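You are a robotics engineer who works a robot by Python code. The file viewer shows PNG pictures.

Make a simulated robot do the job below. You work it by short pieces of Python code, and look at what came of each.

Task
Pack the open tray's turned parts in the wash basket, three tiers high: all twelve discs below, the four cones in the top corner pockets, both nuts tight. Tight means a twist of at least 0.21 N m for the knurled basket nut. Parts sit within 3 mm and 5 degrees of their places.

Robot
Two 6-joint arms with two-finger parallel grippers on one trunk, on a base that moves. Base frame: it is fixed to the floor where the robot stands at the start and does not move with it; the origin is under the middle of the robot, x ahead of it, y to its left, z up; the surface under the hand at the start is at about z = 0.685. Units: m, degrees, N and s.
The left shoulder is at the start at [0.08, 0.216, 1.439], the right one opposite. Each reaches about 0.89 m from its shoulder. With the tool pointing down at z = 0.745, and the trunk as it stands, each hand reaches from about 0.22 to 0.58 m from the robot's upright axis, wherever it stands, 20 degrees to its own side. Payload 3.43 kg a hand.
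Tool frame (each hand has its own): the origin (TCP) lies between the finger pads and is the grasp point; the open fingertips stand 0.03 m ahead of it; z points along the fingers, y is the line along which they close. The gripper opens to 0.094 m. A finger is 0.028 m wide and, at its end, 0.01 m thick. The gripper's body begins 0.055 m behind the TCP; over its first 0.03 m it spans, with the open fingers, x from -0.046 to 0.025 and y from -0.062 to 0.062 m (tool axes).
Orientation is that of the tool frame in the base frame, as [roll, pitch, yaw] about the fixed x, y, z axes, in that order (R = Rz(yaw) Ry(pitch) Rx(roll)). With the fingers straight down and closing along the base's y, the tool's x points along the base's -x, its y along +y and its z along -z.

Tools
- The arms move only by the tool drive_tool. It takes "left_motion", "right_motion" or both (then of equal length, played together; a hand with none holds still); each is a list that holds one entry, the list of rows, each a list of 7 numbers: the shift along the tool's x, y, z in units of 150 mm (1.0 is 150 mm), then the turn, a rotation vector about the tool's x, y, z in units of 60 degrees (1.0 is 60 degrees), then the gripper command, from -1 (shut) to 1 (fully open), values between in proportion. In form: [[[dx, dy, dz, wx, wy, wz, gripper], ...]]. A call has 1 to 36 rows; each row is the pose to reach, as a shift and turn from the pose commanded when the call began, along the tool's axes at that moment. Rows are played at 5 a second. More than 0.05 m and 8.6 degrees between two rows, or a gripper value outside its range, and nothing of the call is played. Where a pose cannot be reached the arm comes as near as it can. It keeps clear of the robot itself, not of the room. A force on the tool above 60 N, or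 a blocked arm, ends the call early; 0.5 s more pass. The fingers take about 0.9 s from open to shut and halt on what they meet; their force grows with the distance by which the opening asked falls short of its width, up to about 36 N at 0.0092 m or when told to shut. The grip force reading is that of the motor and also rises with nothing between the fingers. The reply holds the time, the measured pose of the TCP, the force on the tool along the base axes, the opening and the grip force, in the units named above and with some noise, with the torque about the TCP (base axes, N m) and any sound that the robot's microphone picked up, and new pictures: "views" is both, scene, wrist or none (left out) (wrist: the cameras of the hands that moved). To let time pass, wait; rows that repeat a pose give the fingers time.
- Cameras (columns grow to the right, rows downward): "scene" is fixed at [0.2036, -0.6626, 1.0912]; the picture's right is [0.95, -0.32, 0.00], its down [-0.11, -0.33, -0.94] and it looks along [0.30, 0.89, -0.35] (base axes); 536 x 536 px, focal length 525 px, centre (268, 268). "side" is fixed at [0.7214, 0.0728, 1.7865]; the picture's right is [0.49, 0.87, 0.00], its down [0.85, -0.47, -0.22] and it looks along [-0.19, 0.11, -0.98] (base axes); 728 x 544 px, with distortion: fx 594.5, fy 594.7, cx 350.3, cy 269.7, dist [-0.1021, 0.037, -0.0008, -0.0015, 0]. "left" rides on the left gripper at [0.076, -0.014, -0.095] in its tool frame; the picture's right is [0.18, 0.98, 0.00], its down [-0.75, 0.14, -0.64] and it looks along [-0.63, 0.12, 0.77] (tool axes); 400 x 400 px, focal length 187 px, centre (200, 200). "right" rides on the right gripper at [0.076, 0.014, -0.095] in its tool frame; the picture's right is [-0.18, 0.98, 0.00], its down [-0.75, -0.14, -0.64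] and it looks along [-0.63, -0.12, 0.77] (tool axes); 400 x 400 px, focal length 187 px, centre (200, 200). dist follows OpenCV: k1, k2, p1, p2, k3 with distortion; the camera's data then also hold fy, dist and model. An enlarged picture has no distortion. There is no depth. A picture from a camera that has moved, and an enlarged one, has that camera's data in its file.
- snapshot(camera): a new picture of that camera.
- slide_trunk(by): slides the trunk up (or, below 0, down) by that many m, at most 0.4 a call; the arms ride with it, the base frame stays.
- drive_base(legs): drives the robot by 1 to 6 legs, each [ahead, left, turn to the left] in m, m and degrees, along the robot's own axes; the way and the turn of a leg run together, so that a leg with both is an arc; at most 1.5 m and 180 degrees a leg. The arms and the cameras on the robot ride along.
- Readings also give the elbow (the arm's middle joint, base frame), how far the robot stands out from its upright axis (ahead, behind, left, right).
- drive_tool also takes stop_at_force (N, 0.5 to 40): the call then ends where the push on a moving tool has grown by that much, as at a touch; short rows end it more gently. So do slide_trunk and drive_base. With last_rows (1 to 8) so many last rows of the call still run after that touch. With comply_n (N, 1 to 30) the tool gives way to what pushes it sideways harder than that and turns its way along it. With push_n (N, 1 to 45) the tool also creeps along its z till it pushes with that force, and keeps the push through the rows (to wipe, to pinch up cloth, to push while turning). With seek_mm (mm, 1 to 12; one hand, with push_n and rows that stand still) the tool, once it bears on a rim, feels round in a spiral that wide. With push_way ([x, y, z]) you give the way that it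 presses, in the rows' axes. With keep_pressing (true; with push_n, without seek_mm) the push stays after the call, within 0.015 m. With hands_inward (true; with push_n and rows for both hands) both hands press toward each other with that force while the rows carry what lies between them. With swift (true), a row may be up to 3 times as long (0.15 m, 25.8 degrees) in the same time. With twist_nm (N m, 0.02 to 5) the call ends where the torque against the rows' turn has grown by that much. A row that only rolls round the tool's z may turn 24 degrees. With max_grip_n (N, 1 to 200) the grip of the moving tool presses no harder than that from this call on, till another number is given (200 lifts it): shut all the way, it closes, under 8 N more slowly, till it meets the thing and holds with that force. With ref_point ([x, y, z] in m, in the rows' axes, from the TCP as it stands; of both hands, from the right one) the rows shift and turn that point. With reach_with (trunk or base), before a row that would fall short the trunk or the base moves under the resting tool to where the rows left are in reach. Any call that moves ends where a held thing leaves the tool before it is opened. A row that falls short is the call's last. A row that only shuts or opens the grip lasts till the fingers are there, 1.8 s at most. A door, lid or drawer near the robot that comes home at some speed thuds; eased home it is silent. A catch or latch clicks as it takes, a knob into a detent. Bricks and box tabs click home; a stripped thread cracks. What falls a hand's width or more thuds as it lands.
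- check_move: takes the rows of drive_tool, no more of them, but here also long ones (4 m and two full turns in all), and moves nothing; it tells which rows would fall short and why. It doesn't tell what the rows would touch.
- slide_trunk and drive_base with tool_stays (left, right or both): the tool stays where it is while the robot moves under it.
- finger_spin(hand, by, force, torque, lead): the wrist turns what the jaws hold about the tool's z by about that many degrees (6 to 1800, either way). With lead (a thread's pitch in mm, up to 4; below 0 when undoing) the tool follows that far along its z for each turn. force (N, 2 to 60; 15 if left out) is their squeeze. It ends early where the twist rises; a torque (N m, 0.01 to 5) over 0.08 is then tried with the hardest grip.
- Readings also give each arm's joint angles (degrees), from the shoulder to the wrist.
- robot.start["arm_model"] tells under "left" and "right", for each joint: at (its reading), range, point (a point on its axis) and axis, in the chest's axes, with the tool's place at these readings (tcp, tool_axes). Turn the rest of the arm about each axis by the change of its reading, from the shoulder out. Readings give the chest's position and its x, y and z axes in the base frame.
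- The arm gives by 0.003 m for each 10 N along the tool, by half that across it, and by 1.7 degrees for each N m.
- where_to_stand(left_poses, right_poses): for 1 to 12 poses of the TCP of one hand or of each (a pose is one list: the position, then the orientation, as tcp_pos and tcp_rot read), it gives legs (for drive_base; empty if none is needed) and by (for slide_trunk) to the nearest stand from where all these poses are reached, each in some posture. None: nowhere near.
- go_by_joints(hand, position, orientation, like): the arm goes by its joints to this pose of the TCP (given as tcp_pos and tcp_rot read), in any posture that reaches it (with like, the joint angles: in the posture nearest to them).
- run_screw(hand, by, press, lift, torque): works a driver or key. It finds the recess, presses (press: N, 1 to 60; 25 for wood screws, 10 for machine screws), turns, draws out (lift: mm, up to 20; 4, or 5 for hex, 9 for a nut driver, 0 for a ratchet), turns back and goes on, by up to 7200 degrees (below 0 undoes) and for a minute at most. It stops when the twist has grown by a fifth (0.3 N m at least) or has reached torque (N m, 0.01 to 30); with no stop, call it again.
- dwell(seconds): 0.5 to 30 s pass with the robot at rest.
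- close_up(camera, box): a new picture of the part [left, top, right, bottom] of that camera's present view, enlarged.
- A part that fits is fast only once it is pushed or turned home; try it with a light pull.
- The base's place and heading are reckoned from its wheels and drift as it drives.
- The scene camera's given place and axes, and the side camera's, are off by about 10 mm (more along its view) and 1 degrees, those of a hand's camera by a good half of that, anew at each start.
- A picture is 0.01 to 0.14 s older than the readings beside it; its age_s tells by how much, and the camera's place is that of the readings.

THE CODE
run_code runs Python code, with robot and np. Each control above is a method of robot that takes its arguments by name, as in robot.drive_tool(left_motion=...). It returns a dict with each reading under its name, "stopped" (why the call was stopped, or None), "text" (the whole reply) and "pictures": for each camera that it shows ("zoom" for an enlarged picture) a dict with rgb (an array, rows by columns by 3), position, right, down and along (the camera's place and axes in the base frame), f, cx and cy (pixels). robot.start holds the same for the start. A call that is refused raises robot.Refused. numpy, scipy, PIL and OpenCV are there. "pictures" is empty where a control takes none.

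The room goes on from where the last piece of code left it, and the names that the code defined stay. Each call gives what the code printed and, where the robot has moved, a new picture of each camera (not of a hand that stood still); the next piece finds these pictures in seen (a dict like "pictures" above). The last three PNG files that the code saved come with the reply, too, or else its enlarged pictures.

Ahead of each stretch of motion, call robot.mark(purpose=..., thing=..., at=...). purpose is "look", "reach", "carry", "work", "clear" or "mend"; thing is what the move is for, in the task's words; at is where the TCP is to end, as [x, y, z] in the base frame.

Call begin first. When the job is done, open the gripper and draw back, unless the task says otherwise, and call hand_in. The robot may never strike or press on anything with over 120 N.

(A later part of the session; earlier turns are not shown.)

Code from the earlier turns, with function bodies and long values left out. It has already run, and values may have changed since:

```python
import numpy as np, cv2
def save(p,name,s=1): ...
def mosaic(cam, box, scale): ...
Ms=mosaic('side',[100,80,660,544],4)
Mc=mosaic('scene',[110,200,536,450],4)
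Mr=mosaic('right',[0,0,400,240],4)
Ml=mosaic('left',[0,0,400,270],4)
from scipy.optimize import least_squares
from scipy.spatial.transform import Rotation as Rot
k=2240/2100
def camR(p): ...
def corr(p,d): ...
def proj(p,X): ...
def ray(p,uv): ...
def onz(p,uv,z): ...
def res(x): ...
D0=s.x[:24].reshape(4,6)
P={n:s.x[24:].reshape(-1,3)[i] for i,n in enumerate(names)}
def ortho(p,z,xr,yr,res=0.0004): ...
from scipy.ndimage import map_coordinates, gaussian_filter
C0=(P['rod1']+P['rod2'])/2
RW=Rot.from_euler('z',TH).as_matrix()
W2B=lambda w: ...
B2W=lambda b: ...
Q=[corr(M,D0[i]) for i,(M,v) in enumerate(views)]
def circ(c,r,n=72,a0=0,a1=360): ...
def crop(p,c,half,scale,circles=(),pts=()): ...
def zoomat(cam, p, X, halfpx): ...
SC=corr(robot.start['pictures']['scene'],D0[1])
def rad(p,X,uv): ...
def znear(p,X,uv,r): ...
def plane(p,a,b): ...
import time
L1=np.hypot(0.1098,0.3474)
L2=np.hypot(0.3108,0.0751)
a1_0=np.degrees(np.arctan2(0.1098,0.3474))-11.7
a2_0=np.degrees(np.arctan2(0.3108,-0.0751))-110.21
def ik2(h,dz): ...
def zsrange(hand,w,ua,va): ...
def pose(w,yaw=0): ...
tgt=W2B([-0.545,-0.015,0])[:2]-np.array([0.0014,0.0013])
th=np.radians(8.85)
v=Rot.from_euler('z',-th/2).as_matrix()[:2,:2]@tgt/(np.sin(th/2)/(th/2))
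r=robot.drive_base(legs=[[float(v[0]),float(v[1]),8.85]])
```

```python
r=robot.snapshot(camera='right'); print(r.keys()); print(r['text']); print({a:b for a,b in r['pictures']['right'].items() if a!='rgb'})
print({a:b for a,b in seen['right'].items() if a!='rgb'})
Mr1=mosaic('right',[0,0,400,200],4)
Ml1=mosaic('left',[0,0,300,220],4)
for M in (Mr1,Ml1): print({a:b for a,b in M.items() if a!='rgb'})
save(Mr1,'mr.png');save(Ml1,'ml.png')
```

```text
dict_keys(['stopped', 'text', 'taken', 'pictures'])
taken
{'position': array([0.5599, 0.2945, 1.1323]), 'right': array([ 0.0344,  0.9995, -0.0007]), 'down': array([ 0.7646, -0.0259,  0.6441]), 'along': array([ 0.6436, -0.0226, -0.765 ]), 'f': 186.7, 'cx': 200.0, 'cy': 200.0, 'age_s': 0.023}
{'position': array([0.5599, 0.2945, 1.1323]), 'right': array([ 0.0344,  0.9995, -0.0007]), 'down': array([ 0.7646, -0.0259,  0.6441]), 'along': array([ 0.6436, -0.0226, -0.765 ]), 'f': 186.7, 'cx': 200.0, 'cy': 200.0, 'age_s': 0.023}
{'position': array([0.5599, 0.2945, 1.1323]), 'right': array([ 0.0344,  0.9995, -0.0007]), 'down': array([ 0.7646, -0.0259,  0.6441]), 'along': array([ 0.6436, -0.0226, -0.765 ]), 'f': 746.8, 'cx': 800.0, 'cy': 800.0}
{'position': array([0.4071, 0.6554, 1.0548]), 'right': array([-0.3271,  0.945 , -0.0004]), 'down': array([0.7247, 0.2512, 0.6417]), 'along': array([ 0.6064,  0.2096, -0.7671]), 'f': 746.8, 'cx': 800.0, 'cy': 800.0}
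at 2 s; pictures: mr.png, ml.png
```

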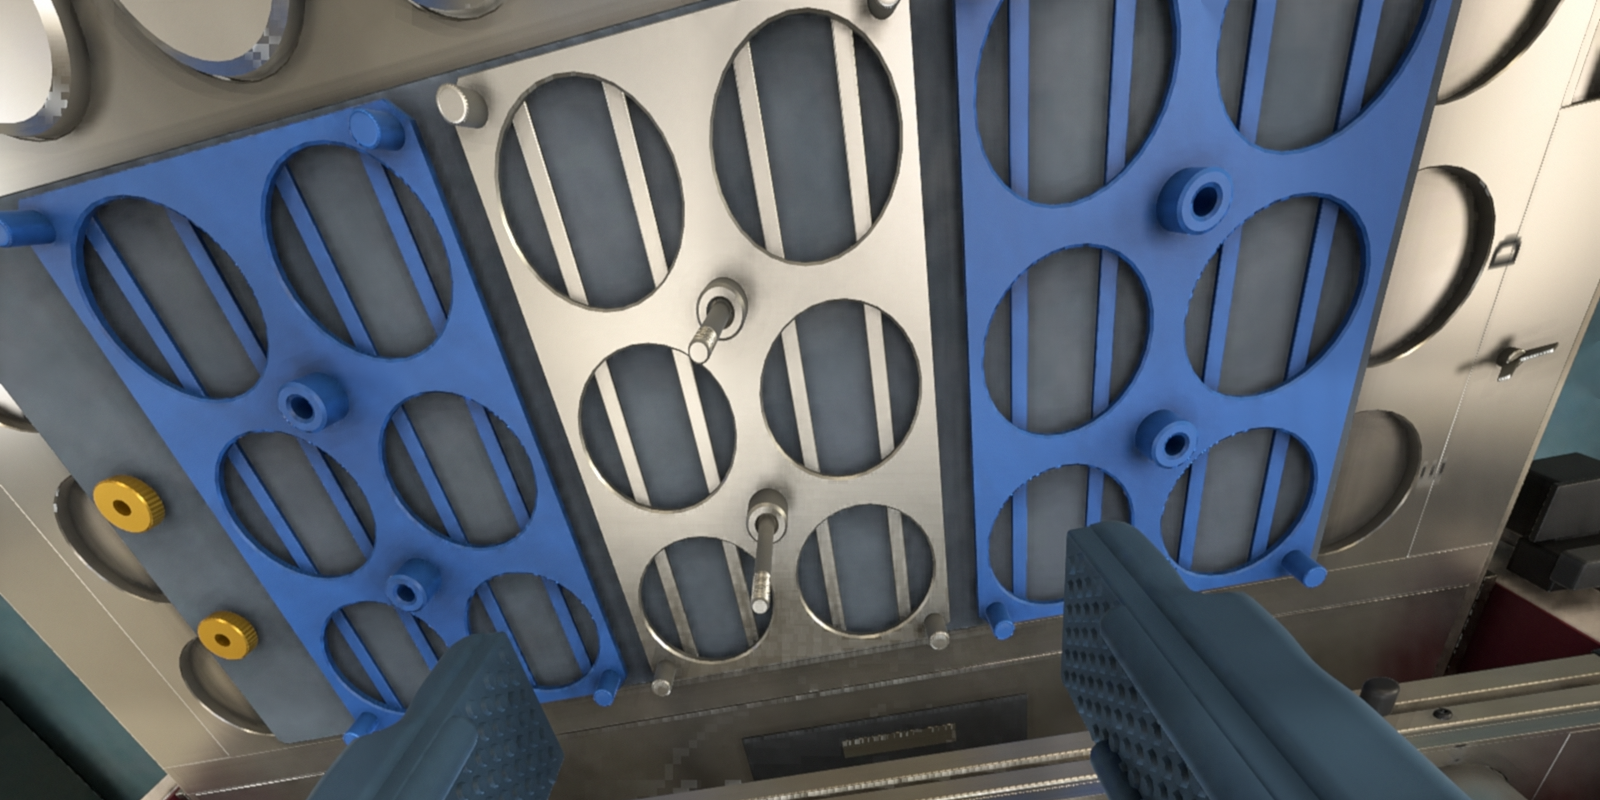

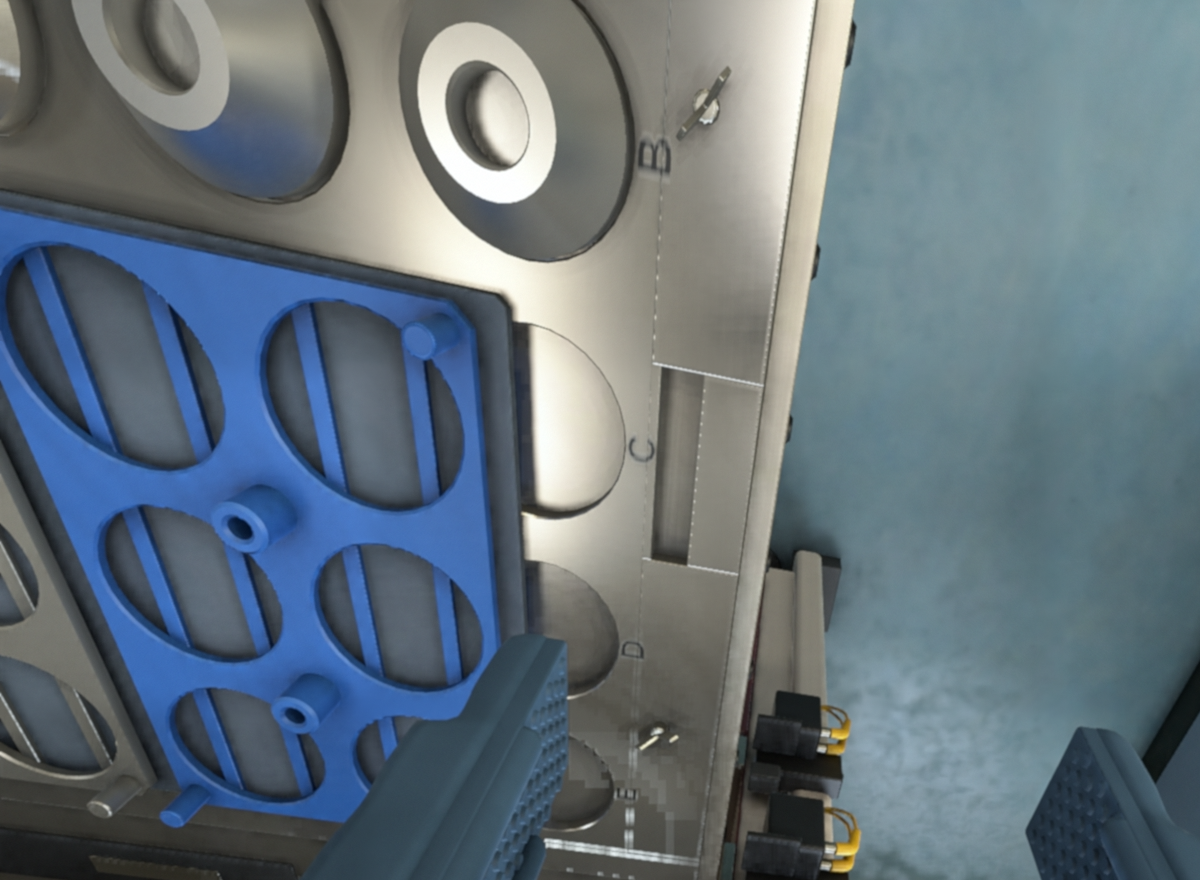

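```python
def toW(p):
    q=dict(p); q['position']=B2W(p['position'])
    for a in ('right','down','along'): q[a]=p[a]@RW
    return q
def prep(p,sig=1.0):
    im=p['rgb'].astype(np.float32)
    p['_g']=cv2.GaussianBlur(im,(0,0),sig); return p
def samp(img,uv):
    sh=uv.shape[:-1]; u=(uv.reshape(-1,1,2)-0.5).astype(np.float32)
    return np.stack([map_coordinates(img[...,c],[u[:,0,1],u[:,0,0]],order=1,mode='nearest') for c in range(3)],-1).reshape(*sh,3)
MP={}
for i in range(1,9):
    for rw,u in (('A',-.2992),('B',-.1988)):
        MP[rw+str(i)+'u']=u; MP[rw+str(i)+'v']=.3175-.09827*(i-1)
MP.update(rd=.0341,zd=.7084,rc=.0212,zc=.7325,rp=.0398,zpu=.7112,zpl=.7062,pv=.0475,Ru=0.,Rv=-.2055,Ra=0.,Lu=0.,Lv=.2055,La=0.,rh=.0046,zh=.7358,rn=.0134,zn=.7177,N1u=-.020,N1v=-.3412,N2u=.0604,N2v=-.3411,rnh=.0042)
def plate(m,t):
    return (0.,0.,0.) if t=='S' else (m[t+'u'],m[t+'v'],m[t+'a'])
def fcirc(m,f):
    # returns centre, radius, z_far
    if f[0]=='disc': return np.array([m[f[1]+'u'],m[f[1]+'v'],m['zd']]),m['rd'],m['zd']
    if f[0]=='cone': return np.array([m[f[1]+'u'],m[f[1]+'v'],m['zc']]),m['rc'],m['zc']
    if f[0]=='nut': return np.array([m[f[1]+'u'],m[f[1]+'v'],m['zn']]),m['rnh'],m['zn']
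    if f[0]=='pock':
        u,v,a=plate(m,f[1]); x,y=f[2]*.095,f[3]*m['pv']; dz=m.get(f[1]+'z',0)
        return np.array([u+x-a*y,v+y+a*x,m['zpu']+dz]),m['rp'],m['zpl']+dz
    if f[0]=='hole':
        u,v,a=plate(m,f[1]); x=f[2]*.0475; dz=m.get(f[1]+'z',0)
        return np.array([u+x,v+a*x,m['zh']+dz]),m['rh'],m['zh']+dz
    if f[0]=='c': return np.array([m[f[1]+'u'],m[f[1]+'v'],m[f[1]+'z']]),m[f[1]+'r'],m[f[1]+'z']
def fpts(m,f,ang,far):
    c,r,zf=fcirc(m,f)
    X=c+r*np.stack([np.cos(ang),np.sin(ang),0*ang],-1); X[far,2]=zf
    return X
FE=[('disc',r+str(i)) for r in 'AB' for i in range(3,9)]+[('cone',r+str(i)) for r in 'AB' for i in (1,2)]+[('pock',t,i,j) for t in 'SRL' for i in (-1,0,1) for j in (-1,1)]+[('hole',t,i) for t in 'RL' for i in (-1,1)]+[('nut','N1'),('nut','N2')]
def edges(p,m,feats,w,mask=None,thr=2.0):
    out=[]; H,Wd=p['rgb'].shape[:2]
    for f in feats:
        c,r,zf=fcirc(m,f)
        if (c-p['position'])@p['along']<0.03: continue
        n=60 if r>0.015 else 16
        ang=np.linspace(0,2*np.pi,n,endpoint=False)+0.03
        nn=np.stack([np.cos(ang),np.sin(ang)],-1)
        far=((p['position'][:2]-(c[:2]+r*nn))*nn).sum(1)<0
        X=fpts(m,f,ang,far); uv=proj(p,X); t=proj(p,fpts(m,f,ang+1e-3,far))-uv
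        t/=np.linalg.norm(t,axis=1)[:,None]; N=np.stack([t[:,1],-t[:,0]],-1)
        N*=np.sign(((uv-proj(p,c))*N).sum(1))[:,None]
        ok=(uv[:,0]>w+3)&(uv[:,0]<Wd-w-3)&(uv[:,1]>w+3)&(uv[:,1]<H-w-3)&((X-p['position'])@p['along']>0.02)
        if mask is not None:
            ok[ok]&=~mask[uv[ok,1].astype(int),uv[ok,0].astype(int)]
        if ok.sum()<4: continue
        s=np.arange(-w-1,w+1.01,0.5)
        pr=sum(samp(p['_g'],uv[:,None]+s[None,:,None]*N[:,None]+t[:,None]*o) for o in (-1.5,0,1.5))/3
        g=pr[:,2:]-pr[:,:-2]; sc=s[1:-1]
        if f[0]=='pock' and f[1]!='S': G=g[...,2]-g[...,0]
        elif f[0]=='pock' or f[0] in('hole','nut'): G=g.mean(-1)
        else: G=np.abs(g.mean(-1))
        Gw=G*np.exp(-0.5*(sc/(w*0.9))**2)
        j=np.argmax(Gw[:,1:-1],1)+1; ii=np.arange(n)
        for _ in range(3):
            j=np.clip(j+np.where(G[ii,j+1]>G[ii,j],1,np.where(G[ii,j-1]>G[ii,j],-1,0)),1,len(sc)-2)
        a,b,cc=G[ii,j-1],G[ii,j],G[ii,j+1]
        ok&=(b>thr)&(b>=a)&(b>=cc)
        d=sc[j]+0.25*(a-cc)/np.minimum(a-2*b+cc,-1e-6)
        if ok.sum()>=4: out.append((f,ang[ok],far[ok],(uv+d[:,None]*N)[ok],N[ok]))
    return out
def eres(p,m,E):
    return np.concatenate([((proj(p,fpts(m,f,a,fa))-uv)*N).sum(1) for f,a,fa,uv,N in E])
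def fitpose(p,m,feats,ws=(10,6,4,3),mask=None):
    q=p
    for w in ws:
        E=edges(q,m,feats,w,mask)
        XX=np.concatenate([fpts(m,f,a,fa) for f,a,fa,uv,N in E]);UV=np.concatenate([e[3] for e in E]);NN=np.concatenate([e[4] for e in E])
        s=least_squares(lambda d:np.r_[((proj(corr(q,d),XX)-UV)*NN).sum(1),d[:3]/.02,d[3:]/.04],np.zeros(6),loss='cauchy',f_scale=max(w/5,.6),x_scale=1e-3)
        q=corr(q,s.x)
    return q,E,s.fun[:-6]
def overlay(p,m,feats,E=None):
    im=p['rgb'].copy()
    for f in feats:
        c,r,zf=fcirc(m,f)
        if (c-p['position'])@p['along']<0.05: continue
        ang=np.linspace(0,2*np.pi,48 if r>.015 else 12,endpoint=False); nn=np.stack([np.cos(ang),np.sin(ang)],-1)
        far=((p['position'][:2]-(c[:2]+r*nn))*nn).sum(1)<0
        for q in proj(p,fpts(m,f,ang,far))-0.5:
            if np.abs(q).max()<4000: cv2.circle(im,tuple(np.round(q*16).astype(int).tolist()),20,(255,0,0),-1,cv2.LINE_AA,4)
    return im
def fmask(hand,shape):
    m=np.zeros((1600,1600),np.uint8)
    if hand=='right': polys=[[(0,1600),(0,1100),(170,950),(340,730),(450,620),(520,615),(580,760),(520,930),(1130,860),(1050,690),(1050,510),(1140,505),(1200,575),(1260,585),(1500,800),(1600,850),(1600,1600)]]
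    else: polys=[[(0,1600),(130,1060),(230,930),(400,710),(500,620),(580,620),(580,770),(500,1030),(1060,1080),(1010,830),(1070,715),(1140,715),(1230,830),(1430,1080),(1600,1200),(1600,1600)]]
    cv2.fillPoly(m,[np.array(x) for x in polys],1); return m[:shape[0],:shape[1]]>0
VW=[]
for i,(M,hand) in enumerate([(Ms,None),(Mc,None),(Mr,'right'),(Ml,'left')]):
    VW.append(dict(p=prep(toW(Q[i])),hand=hand,raw=M,mask=fmask(hand,M['rgb'].shape) if hand else None,ep=0))
def ptpose(M,hand,pts):
    p=toW(corr(M,D0[2 if hand=='right' else 3]))
    s=least_squares(lambda d:np.concatenate([proj(corr(p,d),B2W(P[n]))-uv for n,uv in pts.items()]),np.zeros(6),x_scale=1e-3)
    print(s.x,np.abs(s.fun).max()); return corr(p,s.x)
VW.append(dict(p=prep(ptpose(Mr1,'right',dict(RS1=(301,406),RS2=(406,592),LS1=(1206,201),LS2=(1175,443),N1=(121,508),N2=(222,639),rod1=(699,353),rod2=(760,605),BP3=(939,640),BP2=(453,105),LP3=(1315,575)))),hand='right',raw=Mr1,mask=fmask('right',Mr1['rgb'].shape),ep=1))
VW.append(dict(p=prep(ptpose(Ml1,'left',dict(LS1=(239,528),LS2=(295,715),LP1=(421,342),LP4=(173,818),BP3=(100,808),B1=(486,112)))),hand='left',raw=Ml1,mask=fmask('left',Ml1['rgb'].shape),ep=1))
for v in VW:
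    v['p'],v['E'],rr=fitpose(v['p'],MP,FE,(6,4),v['mask']); print(len(rr),np.median(np.abs(rr)))
def joint(VW,free,w=4):
    for v in VW: v['E']=edges(v['p'],MP,v.get('fe',FE),w,v['mask'])
    def f(x):
        m=dict(MP); 
        for n,dx in zip(free,x): m[n]+=dx
        D=x[len(free):].reshape(-1,6)
        return np.concatenate([eres(corr(v['p'],D[i]),m,v['E']) for i,v in enumerate(VW)]+[x[:len(free)]/.003])
    s=least_squares(f,np.zeros(len(free)+6*len(VW)),loss='cauchy',f_scale=.7,x_scale=1e-3,max_nfev=12)
    for n,dx in zip(free,s.x): MP[n]+=dx
    for v,d in zip(VW,s.x[len(free):].reshape(-1,6)): v['p']=corr(v['p'],d)
    return s
free=[n for n in MP if n!='zd']
t0=time.time()
for w in (4,3): s=joint(VW,free,w); print(np.median(np.abs(s.fun)),time.time()-t0)
print({n:round(x*1000,2) for n,x in MP.items()})
save(overlay(VW[2]['p'],MP,FE),'a.png'); save(overlay(VW[1]['p'],MP,FE),'b.png')
```

```text
[-0.0011 -0.0005 -0.0012  0.0035  0.0039 -0.0003] 2.270255003265447
[-0.0028 -0.0072 -0.0001 -0.0152  0.0036  0.0001] 1.581099075074917
2002 0.6377754422768475
1956 0.5369061596749949
1160 0.46404414218779855
1234 0.5212825073729126
1054 0.785555441010941
445 0.5795489193257984
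0.26020354807071244 15.191019773483276
0.24660841270239153 27.133388996124268
{'A1u': np.float64(-297.45), 'A1v': np.float64(317.03), 'B1u': np.float64(-197.18), 'B1v': np.float64(316.92), 'A2u': np.float64(-297.42), 'A2v': np.float64(219.27), 'B2u': np.float64(-197.69), 'B2v': np.float64(218.91), 'A3u': np.float64(-297.67), 'A3v': np.float64(120.88), 'B3u': np.float64(-197.58), 'B3v': np.float64(121.52), 'A4u': np.float64(-297.32), 'A4v': np.float64(23.11), 'B4u': np.float64(-197.54), 'B4v': np.float64(23.25), 'A5u': np.float64(-297.11), 'A5v': np.float64(-75.03), 'B5u': np.float64(-197.7), 'B5v': np.float64(-74.96), 'A6u': np.float64(-297.82), 'A6v': np.float64(-172.62), 'B6u': np.float64(-197.36), 'B6v': np.float64(-172.71), 'A7u': np.float64(-297.27), 'A7v': np.float64(-270.79), 'B7u': np.float64(-197.29), 'B7v': np.float64(-270.76), 'A8u': np.float64(-297.87), 'A8v': np.float64(-368.91), 'B8u': np.float64(-197.79), 'B8v': np.float64(-368.88), 'rd': np.float64(33.98), 'zd': 708.4, 'rc': np.float64(21.05), 'zc': np.float64(731.34), 'rp': np.float64(39.62), 'zpu': np.float64(711.83), 'zpl': np.float64(706.31), 'pv': np.float64(47.48), 'Ru': np.float64(0.49), 'Rv': np.float64(-204.8), 'Ra': np.float64(-0.0), 'Lu': np.float64(0.6), 'Lv': np.float64(205.19), 'La': np.float64(-0.69), 'rh': np.float64(4.65), 'zh': np.float64(735.79), 'rn': np.float64(13.4), 'zn': np.float64(718.31), 'N1u': np.float64(-19.51), 'N1v': np.float64(-339.8), 'N2u': np.float64(60.46), 'N2v': np.float64(-339.79), 'rnh': np.float64(4.15)}
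at 2 s; pictures: a.png, b.png
```

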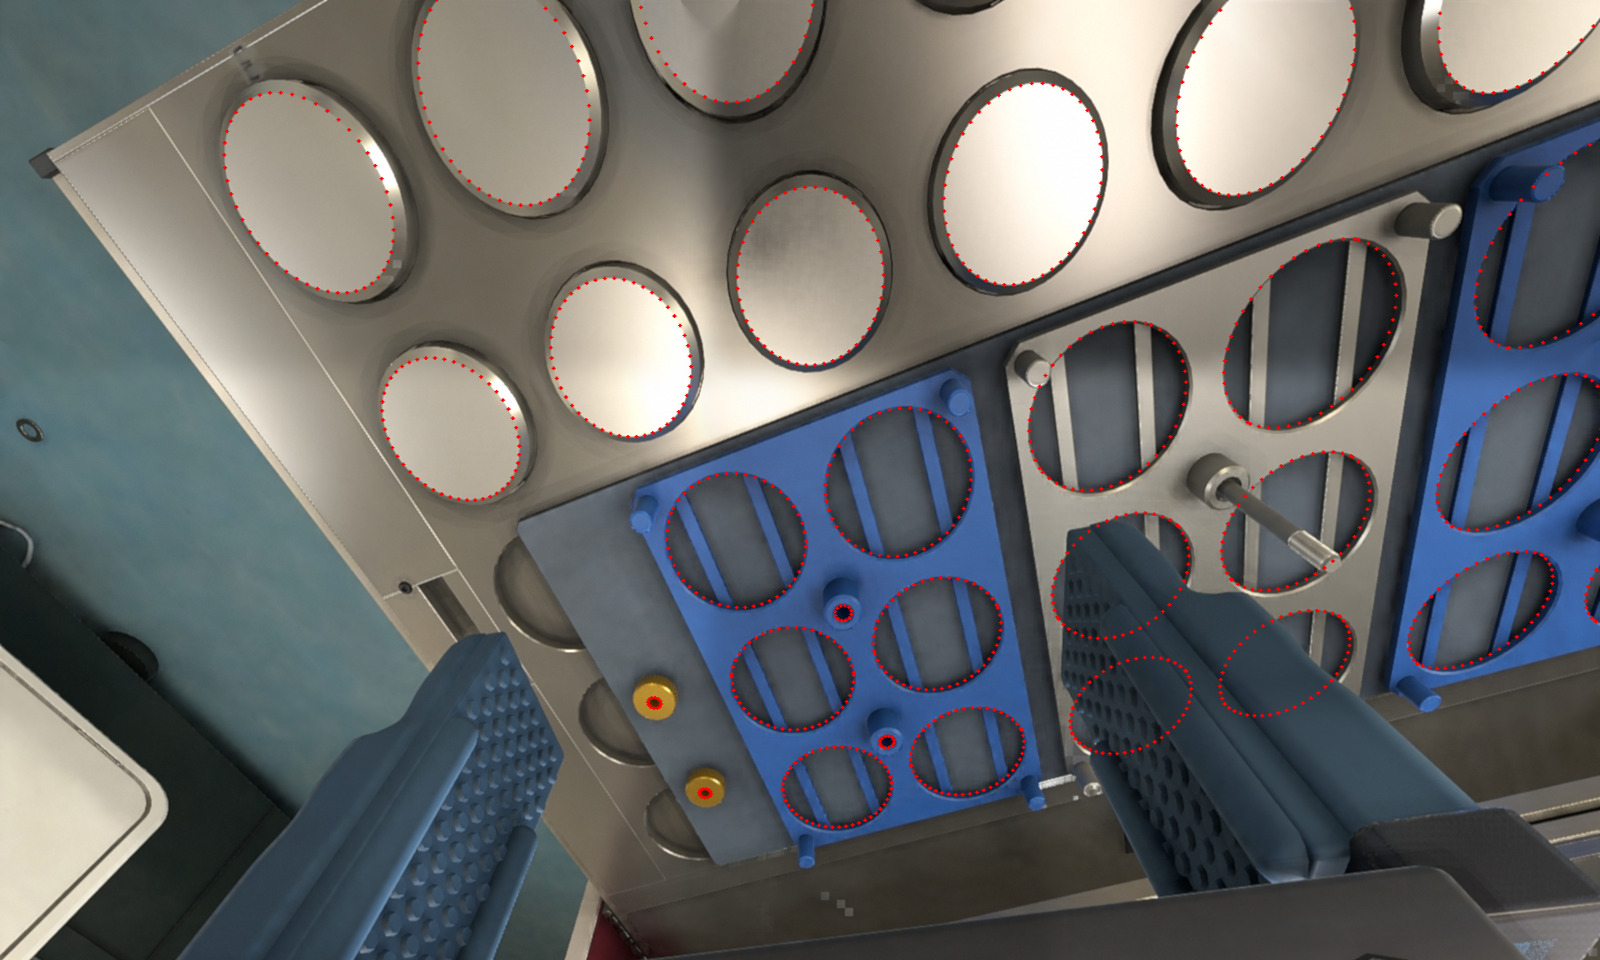

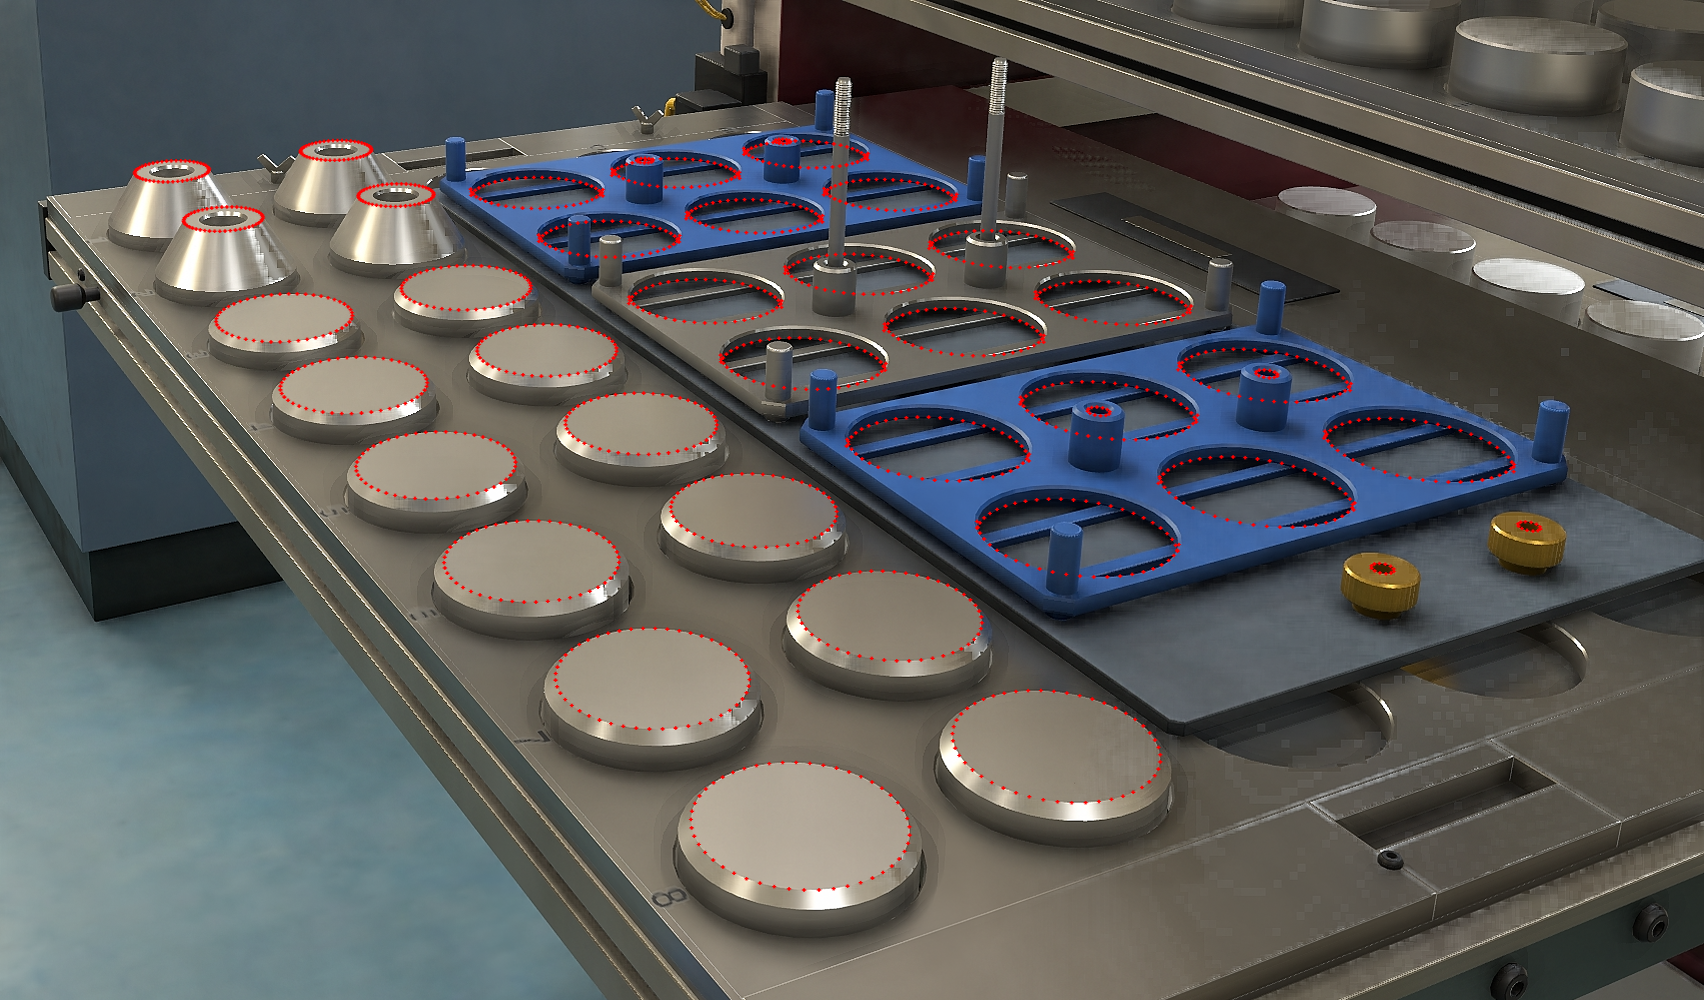

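```python
def T_of(pos,rot):
    T=np.eye(4);T[:3,:3]=Rot.from_euler('xyz',rot,degrees=True).as_matrix();T[:3,3]=pos;return T
def T_cam(p):
    T=np.eye(4);T[:3,:3]=camR(p);T[:3,3]=p['position'];return T
def cam_from(T,p):
    q=dict(p);q['position']=T[:3,3].copy();q['right'],q['down'],q['along']=T[:3,:3].T.copy();return q
inv=np.linalg.inv
def dT(d):
    T=np.eye(4);T[:3,:3]=Rot.from_rotvec(d[3:6]).as_matrix();T[:3,3]=d[:3];return T
def vT(T): return np.r_[T[:3,3],Rot.from_matrix(T[:3,:3]).as_rotvec()]
def mmdeg(d): return np.r_[d[:3]*1000,np.degrees(d[3:])].round(2)
TW0=np.eye(4);TW0[:3,:3]=RW;TW0[:3,3]=C0
for v in VW[2:]:
    print(v['hand'],v['ep'],mmdeg(vT(inv(T_cam(v['raw']))@TW0@T_cam(v['p']))))
TW=TW0.copy()
MOUNT={h:[inv(T_of(robot.start[h+'_tcp_pos'],robot.start[h+'_tcp_rot']))@T_cam(robot.start['pictures'][h])] for h in ('left','right')}
for h in MOUNT: print(h,MOUNT[h][0])
CMD={'left':T_of([0.4816,0.6807,0.9608],[-179.9,-0.1,-171.4]),'right':T_of([0.6372,0.2909,1.0377],[179.9,0.2,-171.5])}
GR={'left':1.0,'right':1.0}
RD=np.diag([-1.,1,-1])
gw=lambda w: float(np.clip(2*w/0.094-1,-1,1))
def Wpose(w,yaw=0):
    T=np.eye(4);T[:3,:3]=Rot.from_euler('z',yaw,degrees=True).as_matrix()@RD;T[:3,3]=w;return TW@T
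def curve(pts,rad):
    pts=[np.asarray(p,float) for p in pts]; out=[pts[0]]
    for i in range(1,len(pts)-1):
        a,b,c=pts[i-1],pts[i],pts[i+1]; la,lc=np.linalg.norm(a-b),np.linalg.norm(c-b)
        r=rad[i-1] if hasattr(rad,'__len__') else rad
        ra=min(r,la*(0.5 if i>1 else 1)); rc=min(r,lc*(0.5 if i<len(pts)-2 else 1))
        p0=b+(a-b)/la*ra; p2=b+(c-b)/lc*rc
        for t in np.linspace(0,1,15): out.append((1-t)**2*p0+2*t*(1-t)*b+t*t*p2)
    out.append(pts[-1]); out=np.array(out)
    s=np.r_[0,np.cumsum(np.linalg.norm(np.diff(out,axis=0),axis=1)+1e-9)]
    return out,s
def profile(L,vmax,v0,v1,acc,n=None):
    x=np.linspace(0,L,400); v=np.minimum(vmax,np.minimum(np.sqrt(v0**2+2*acc*x),np.sqrt(v1**2+2*acc*(L-x))))
    t=np.r_[0,np.cumsum(np.diff(x)/((v[1:]+v[:-1])/2))]
    n=n or max(1,int(np.ceil(t[-1])))
    return np.interp(np.arange(1,n+1)/n*t[-1],t,x)
def plan(hand,via,Tend,grip=None,rad=0.02,vmax=0.04,v0=0.006,v1=0.004,acc=0.009,n=None,turn=(0,1),gspan=(0,0.7),T0=None):
    T0=CMD[hand] if T0 is None else T0
    pts,s=curve([T0[:3,3]]+list(via)+[Tend[:3,3]],rad)
    ss=profile(s[-1],vmax,v0,v1,acc,n)
    rv=Rot.from_matrix(T0[:3,:3].T@Tend[:3,:3]).as_rotvec(); g0=GR[hand]; g1=g0 if grip is None else grip
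    out=[]
    for i,x in enumerate(ss):
        f=(i+1)/len(ss); T=np.eye(4); T[:3,3]=[np.interp(x,s,pts[:,j]) for j in range(3)]
        T[:3,:3]=T0[:3,:3]@Rot.from_rotvec(rv*np.clip((f-turn[0])/(turn[1]-turn[0]),0,1)).as_matrix()
        out.append((T,g1 if f>gspan[0] else g0))
    return out
def rows(hand,pl):
    o=[]
    for T,g in pl:
        d=vT(inv(CMD[hand])@T); o.append([float(x) for x in np.r_[d[:3]/.15,d[3:]/np.radians(60),g]])
    return [o]
LAST={}; LOG=[]
def brief(r,hands):
    print('t',r.get('time'),'stopped:',r['stopped'],'chest',r['chest position'])
    for h in hands:
        T=inv(TW)@T_of(r[h+'_tcp_pos'],r[h+'_tcp_rot']); e=vT(inv(CMD[h])@T_of(r[h+'_tcp_pos'],r[h+'_tcp_rot']))
        print(' ',h,'W',(T[:3,3]*1000).round(1),'err',mmdeg(e),'F',r[h+'_force'],'M',r[h+'_ft_torque'],'w',r[h+'_width'],r[h+'_grip_force'],'q',r[h+'_joint angles'])
    keys=('time','left_','right_','trunk travel','robot x','stands out','chest ')
    for l in r['text'].split('\n'):
        if not l.startswith(keys): print('  >',l)
def run(left=None,right=None,**kw):
    global LAST
    a={}; pls={h:p for h,p in (('left',left),('right',right)) if p is not None}
    for h,p in pls.items(): a[h+'_motion']=rows(h,p)
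    kw.setdefault('views','wrist')
    r=robot.drive_tool(**a,**kw); LAST=r; LOG.append(r)
    for h,p in pls.items():
        CMD[h]=p[-1][0].copy(); GR[h]=p[-1][1]
        Tm=T_of(r[h+'_tcp_pos'],r[h+'_tcp_rot'])
        if h in r['pictures']: MOUNT[h].append(inv(Tm)@T_cam(r['pictures'][h]))
    brief(r,pls)
    if r['stopped']:
        for h in pls: CMD[h]=T_of(r[h+'_tcp_pos'],r[h+'_tcp_rot'])
    return r
def check(left=None,right=None):
    a={h+'_motion':rows(h,p) for h,p in (('left',left),('right',right)) if p is not None}
    t=robot.check_move(**a)['text']; print('check:',t); return t
def mark(purpose,thing,T): robot.mark(purpose=purpose,thing=thing,at=[float(x) for x in T[:3,3]])
part=lambda n,z: np.array([MP[n+'u'],MP[n+'v'],z])
TL=Wpose(part('B3',0.945));TR=Wpose(part('B8',0.945))
pr=plan('right',[],TR,grip=gw(.087)); pl=plan('left',[],TL,grip=gw(.087),n=len(pr))
print(len(pr)); check(pl,pr)
```

```text
right 0 [ 1.27  8.94 14.01  0.08  0.25  0.15]
left 0 [-1.97 -5.54  1.74  0.38 -0.29 -0.2 ]
right 1 [ 1.25  8.48 12.65  0.26  0.25  0.13]
left 1 [-4.   -6.25  1.61  0.46 -0.19 -0.23]
left [[ 0.1837 -0.7526 -0.6323  0.0756]
 [ 0.983   0.1414  0.1174 -0.0146]
 [ 0.0011 -0.6431  0.7658 -0.094 ]
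 [ 0.      0.      0.      1.    ]]
right [[-0.1848 -0.7548 -0.6294  0.077 ]
 [ 0.9828 -0.1399 -0.1208  0.0161]
 [ 0.0031 -0.6408  0.7677 -0.0946]
 [ 0.      0.      0.      1.    ]]
15
check: right hand would fall short: row 2, 3, 4, 5, 6, 7, 8, 9, 10, 11 (row 2: joint 5 at its end (1 is at the shoulder); short by 0.019 m and 0.0 degrees; another posture of the arm reaches the last pose; with reach_with the robot looks for a place from which the rows are in reach)
at 2 s; pictures: scene, side
```

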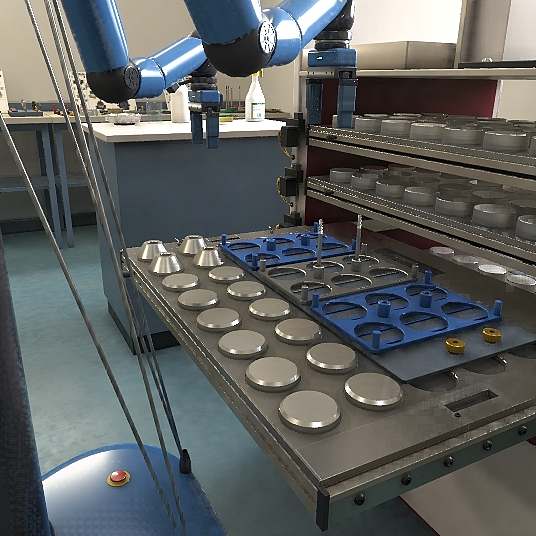

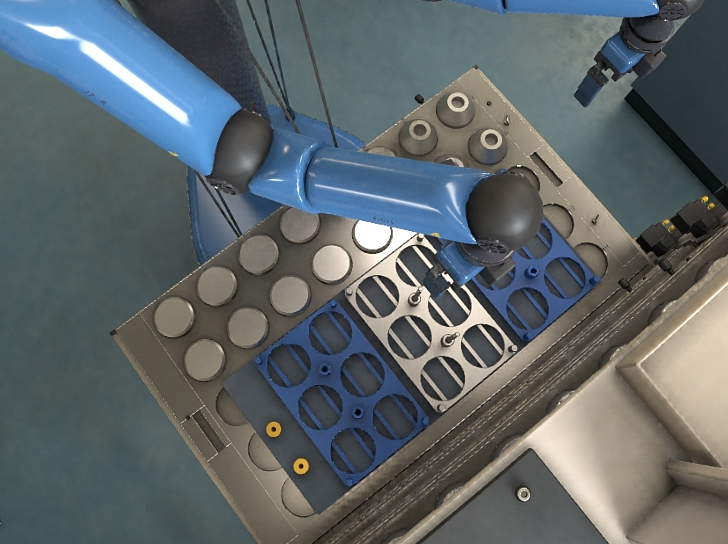

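```python
wp=lambda *w: (TW@np.r_[np.ravel(w),1])[:3]
pr=plan('right',[wp(-.05,-.04,.95)],TR,grip=gw(.087),rad=.06); pl=plan('left',[],TL,grip=gw(.087),n=len(pr))
t=check(pl,pr)
if 'short' not in t:
    mark('reach','first disc',TL)
    r=run(pl,pr)
    for h in MOUNT: print(h,[mmdeg(vT(inv(MOUNT[h][0])@m)) for m in MOUNT[h]])
```

```text
check: every row is in reach
t 6.0 stopped: None chest [0.1315, 0.1617, 1.4372]
  left W [-200.9  119.8  943. ] err [ 3.35 -1.71  2.   -0.    0.1   0.25] F [0.7, -0.1, -0.5] M [-0.01, 0.02, 0.0] w 0.0871 0.1 q [-15.4, -11.7, 0.0, 121.4, 0.0, -109.8, 15.4]
  right W [-197.4 -370.7  947.9] err [-0.44 -1.8  -2.9  -0.   -0.1  -0.25] F [-0.5, -0.6, 0.1] M [0.08, -0.02, 0.02] w 0.087 0.0 q [25.8, -7.4, 0.0, 118.3, 0.0, -110.8, -26.5]
  > left joints allow a turn about the tool's z of: [180.0, -150.0]
  > right joints allow a turn about the tool's z of: [190.0, -140.0]
left [array([-0.,  0., -0., -0.,  0., -0.]), array([-0.7 ,  0.55, -1.59,  0.1 ,  0.02,  0.13])]
right [array([ 0.,  0., -0.,  0., -0.,  0.]), array([-1.21,  1.78,  0.69, -0.13,  0.14, -0.06])]
at 6 s; pictures: scene, right, left, side
```

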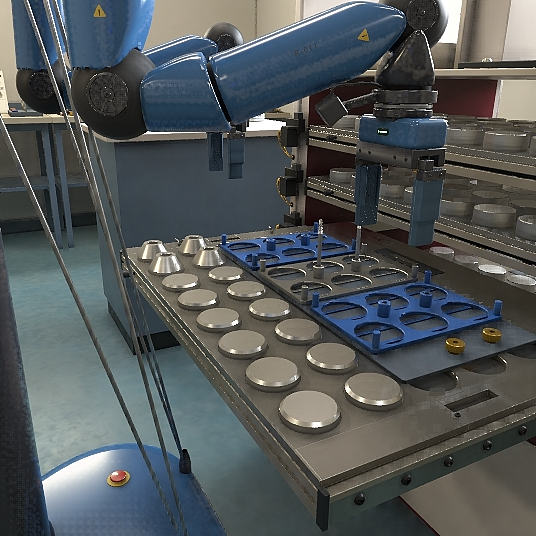

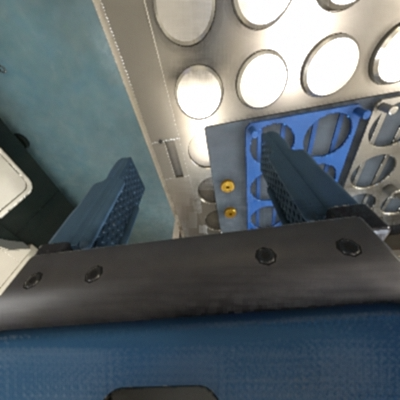

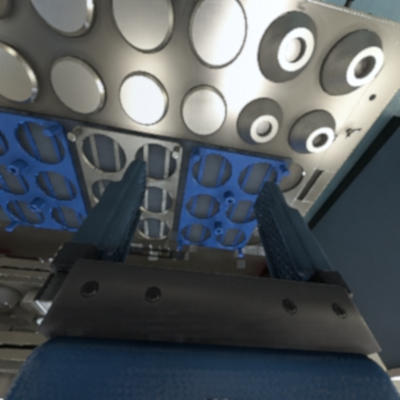

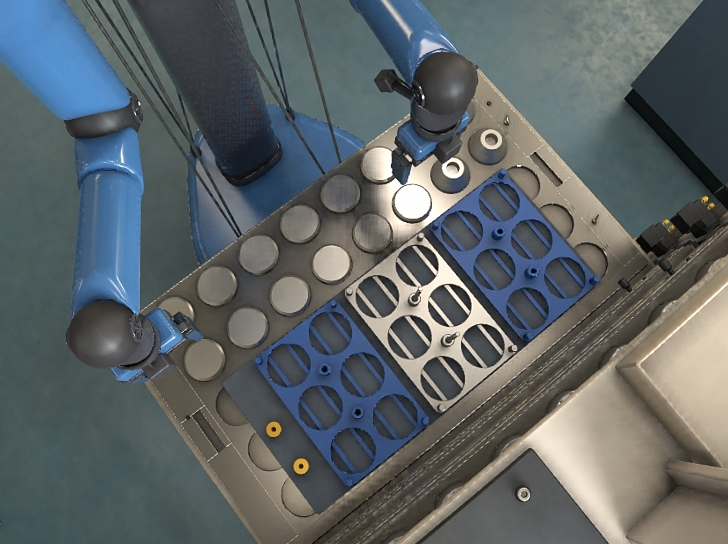

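```python
HE={'right':dT(np.r_[np.array([1.25,8.6,13.3])/1000,np.radians([.17,.25,.14])]),'left':dT(np.r_[np.array([-3,-5.9,1.7])/1000,np.radians([.42,-.24,-.22])])}
def fmask2(hand,shape,w):
    m=fmask(hand,(1600,1600))
    if w<0.093:
        d=int((0.094-w)/2/0.14*747)+2; d2=int((0.094-w)/2/0.06*747)+2
        k_=np.ones((9,2*d+1),np.uint8); m=cv2.dilate(m.astype(np.uint8),k_)>0
        m2=cv2.dilate(m.astype(np.uint8),np.ones((9,2*(d2-d)+1),np.uint8))>0; m[760:]=m2[760:]
    return m[:shape[0],:shape[1]]
def look(hand,fe=None,ws=(14,8,4,3),extra=None,keep=True):
    M=mosaic(hand,[0,0,400,270],4)
    p=prep(cam_from(inv(TW)@T_cam(M)@HE[hand],M))
    mask=fmask2(hand,M['rgb'].shape,(GR[hand]+1)/2*.094)
    if extra is not None: mask=mask|extra
    fe=list(FE if fe is None else fe)
    q,E,rr=fitpose(p,MP,fe,ws,mask)
    v=dict(p=q,hand=hand,raw=M,mask=mask,ep=1,E=E,fe=fe,r=LAST,cmd=CMD[hand].copy())
    d=T_cam(q)[:3,3]-T_cam(p)[:3,3]
    print('look',hand,len(rr),'med',np.median(np.abs(rr)).round(2),'inl',(np.abs(rr)<1).mean().round(2),'cam shift W',(d*1000).round(2),'rot',np.degrees(Rot.from_matrix(T_cam(q)[:3,:3]@T_cam(p)[:3,:3].T).as_rotvec()).round(2))
    if keep: VW.append(v)
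    return v
a=look('left');b=look('right')
Ms2=mosaic('side',[60,80,480,420],4)
def slide(by,**kw):
    global LAST
    r=robot.slide_trunk(by=by,**kw); LAST=r; LOG.append(r)
    for h in CMD:
        if kw.get('tool_stays') not in (h,'both'): CMD[h][2,3]+=by
    brief(r,['left','right']); return r
T=CMD['left'].copy();T[2,3]-=.16
mark('reach','first disc',T)
r=slide(-0.16)
a=look('left');b=look('right')
save(overlay(a['p'],MP,FE),'a.png');save(overlay(b['p'],MP,FE),'b.png')
```

```text
look left 1237 med 0.23 inl 0.94 cam shift W [-0.7  -0.1  -0.91] rot [ 0.06 -0.09  0.06]
look right 451 med 0.21 inl 0.98 cam shift W [-0.57  0.74 -0.92] rot [-0.04  0.04  0.02]
t 8.5 stopped: None chest [0.1299, 0.1621, 1.2802]
  left W [-201.3  119.1  784.2] err [ 3.68 -2.47  0.8  -0.    0.1   0.25] F [0.5, -0.9, 0.3] M [0.0, -0.01, -0.02] w 0.0871 0.0 q [-15.3, -11.7, 0.0, 121.4, 0.1, -109.7, 15.3]
  right W [-197.  -371.1  787.9] err [-0.77 -2.26 -2.9  -0.   -0.1  -0.25] F [0.8, 0.3, -0.6] M [-0.02, 0.0, -0.02] w 0.087 0.0 q [25.7, -7.4, 0.0, 118.1, -0.1, -110.6, -26.4]
look left 387 med 0.22 inl 0.94 cam shift W [-0.35  0.06 -0.11] rot [ 0.03  0.02 -0.  ]
look right 133 med 0.16 inl 0.99 cam shift W [ 0.25  1.26 -0.95] rot [-0.07  0.05  0.06]
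at 8 s; pictures: scene, right, left, side, a.png, b.png
```

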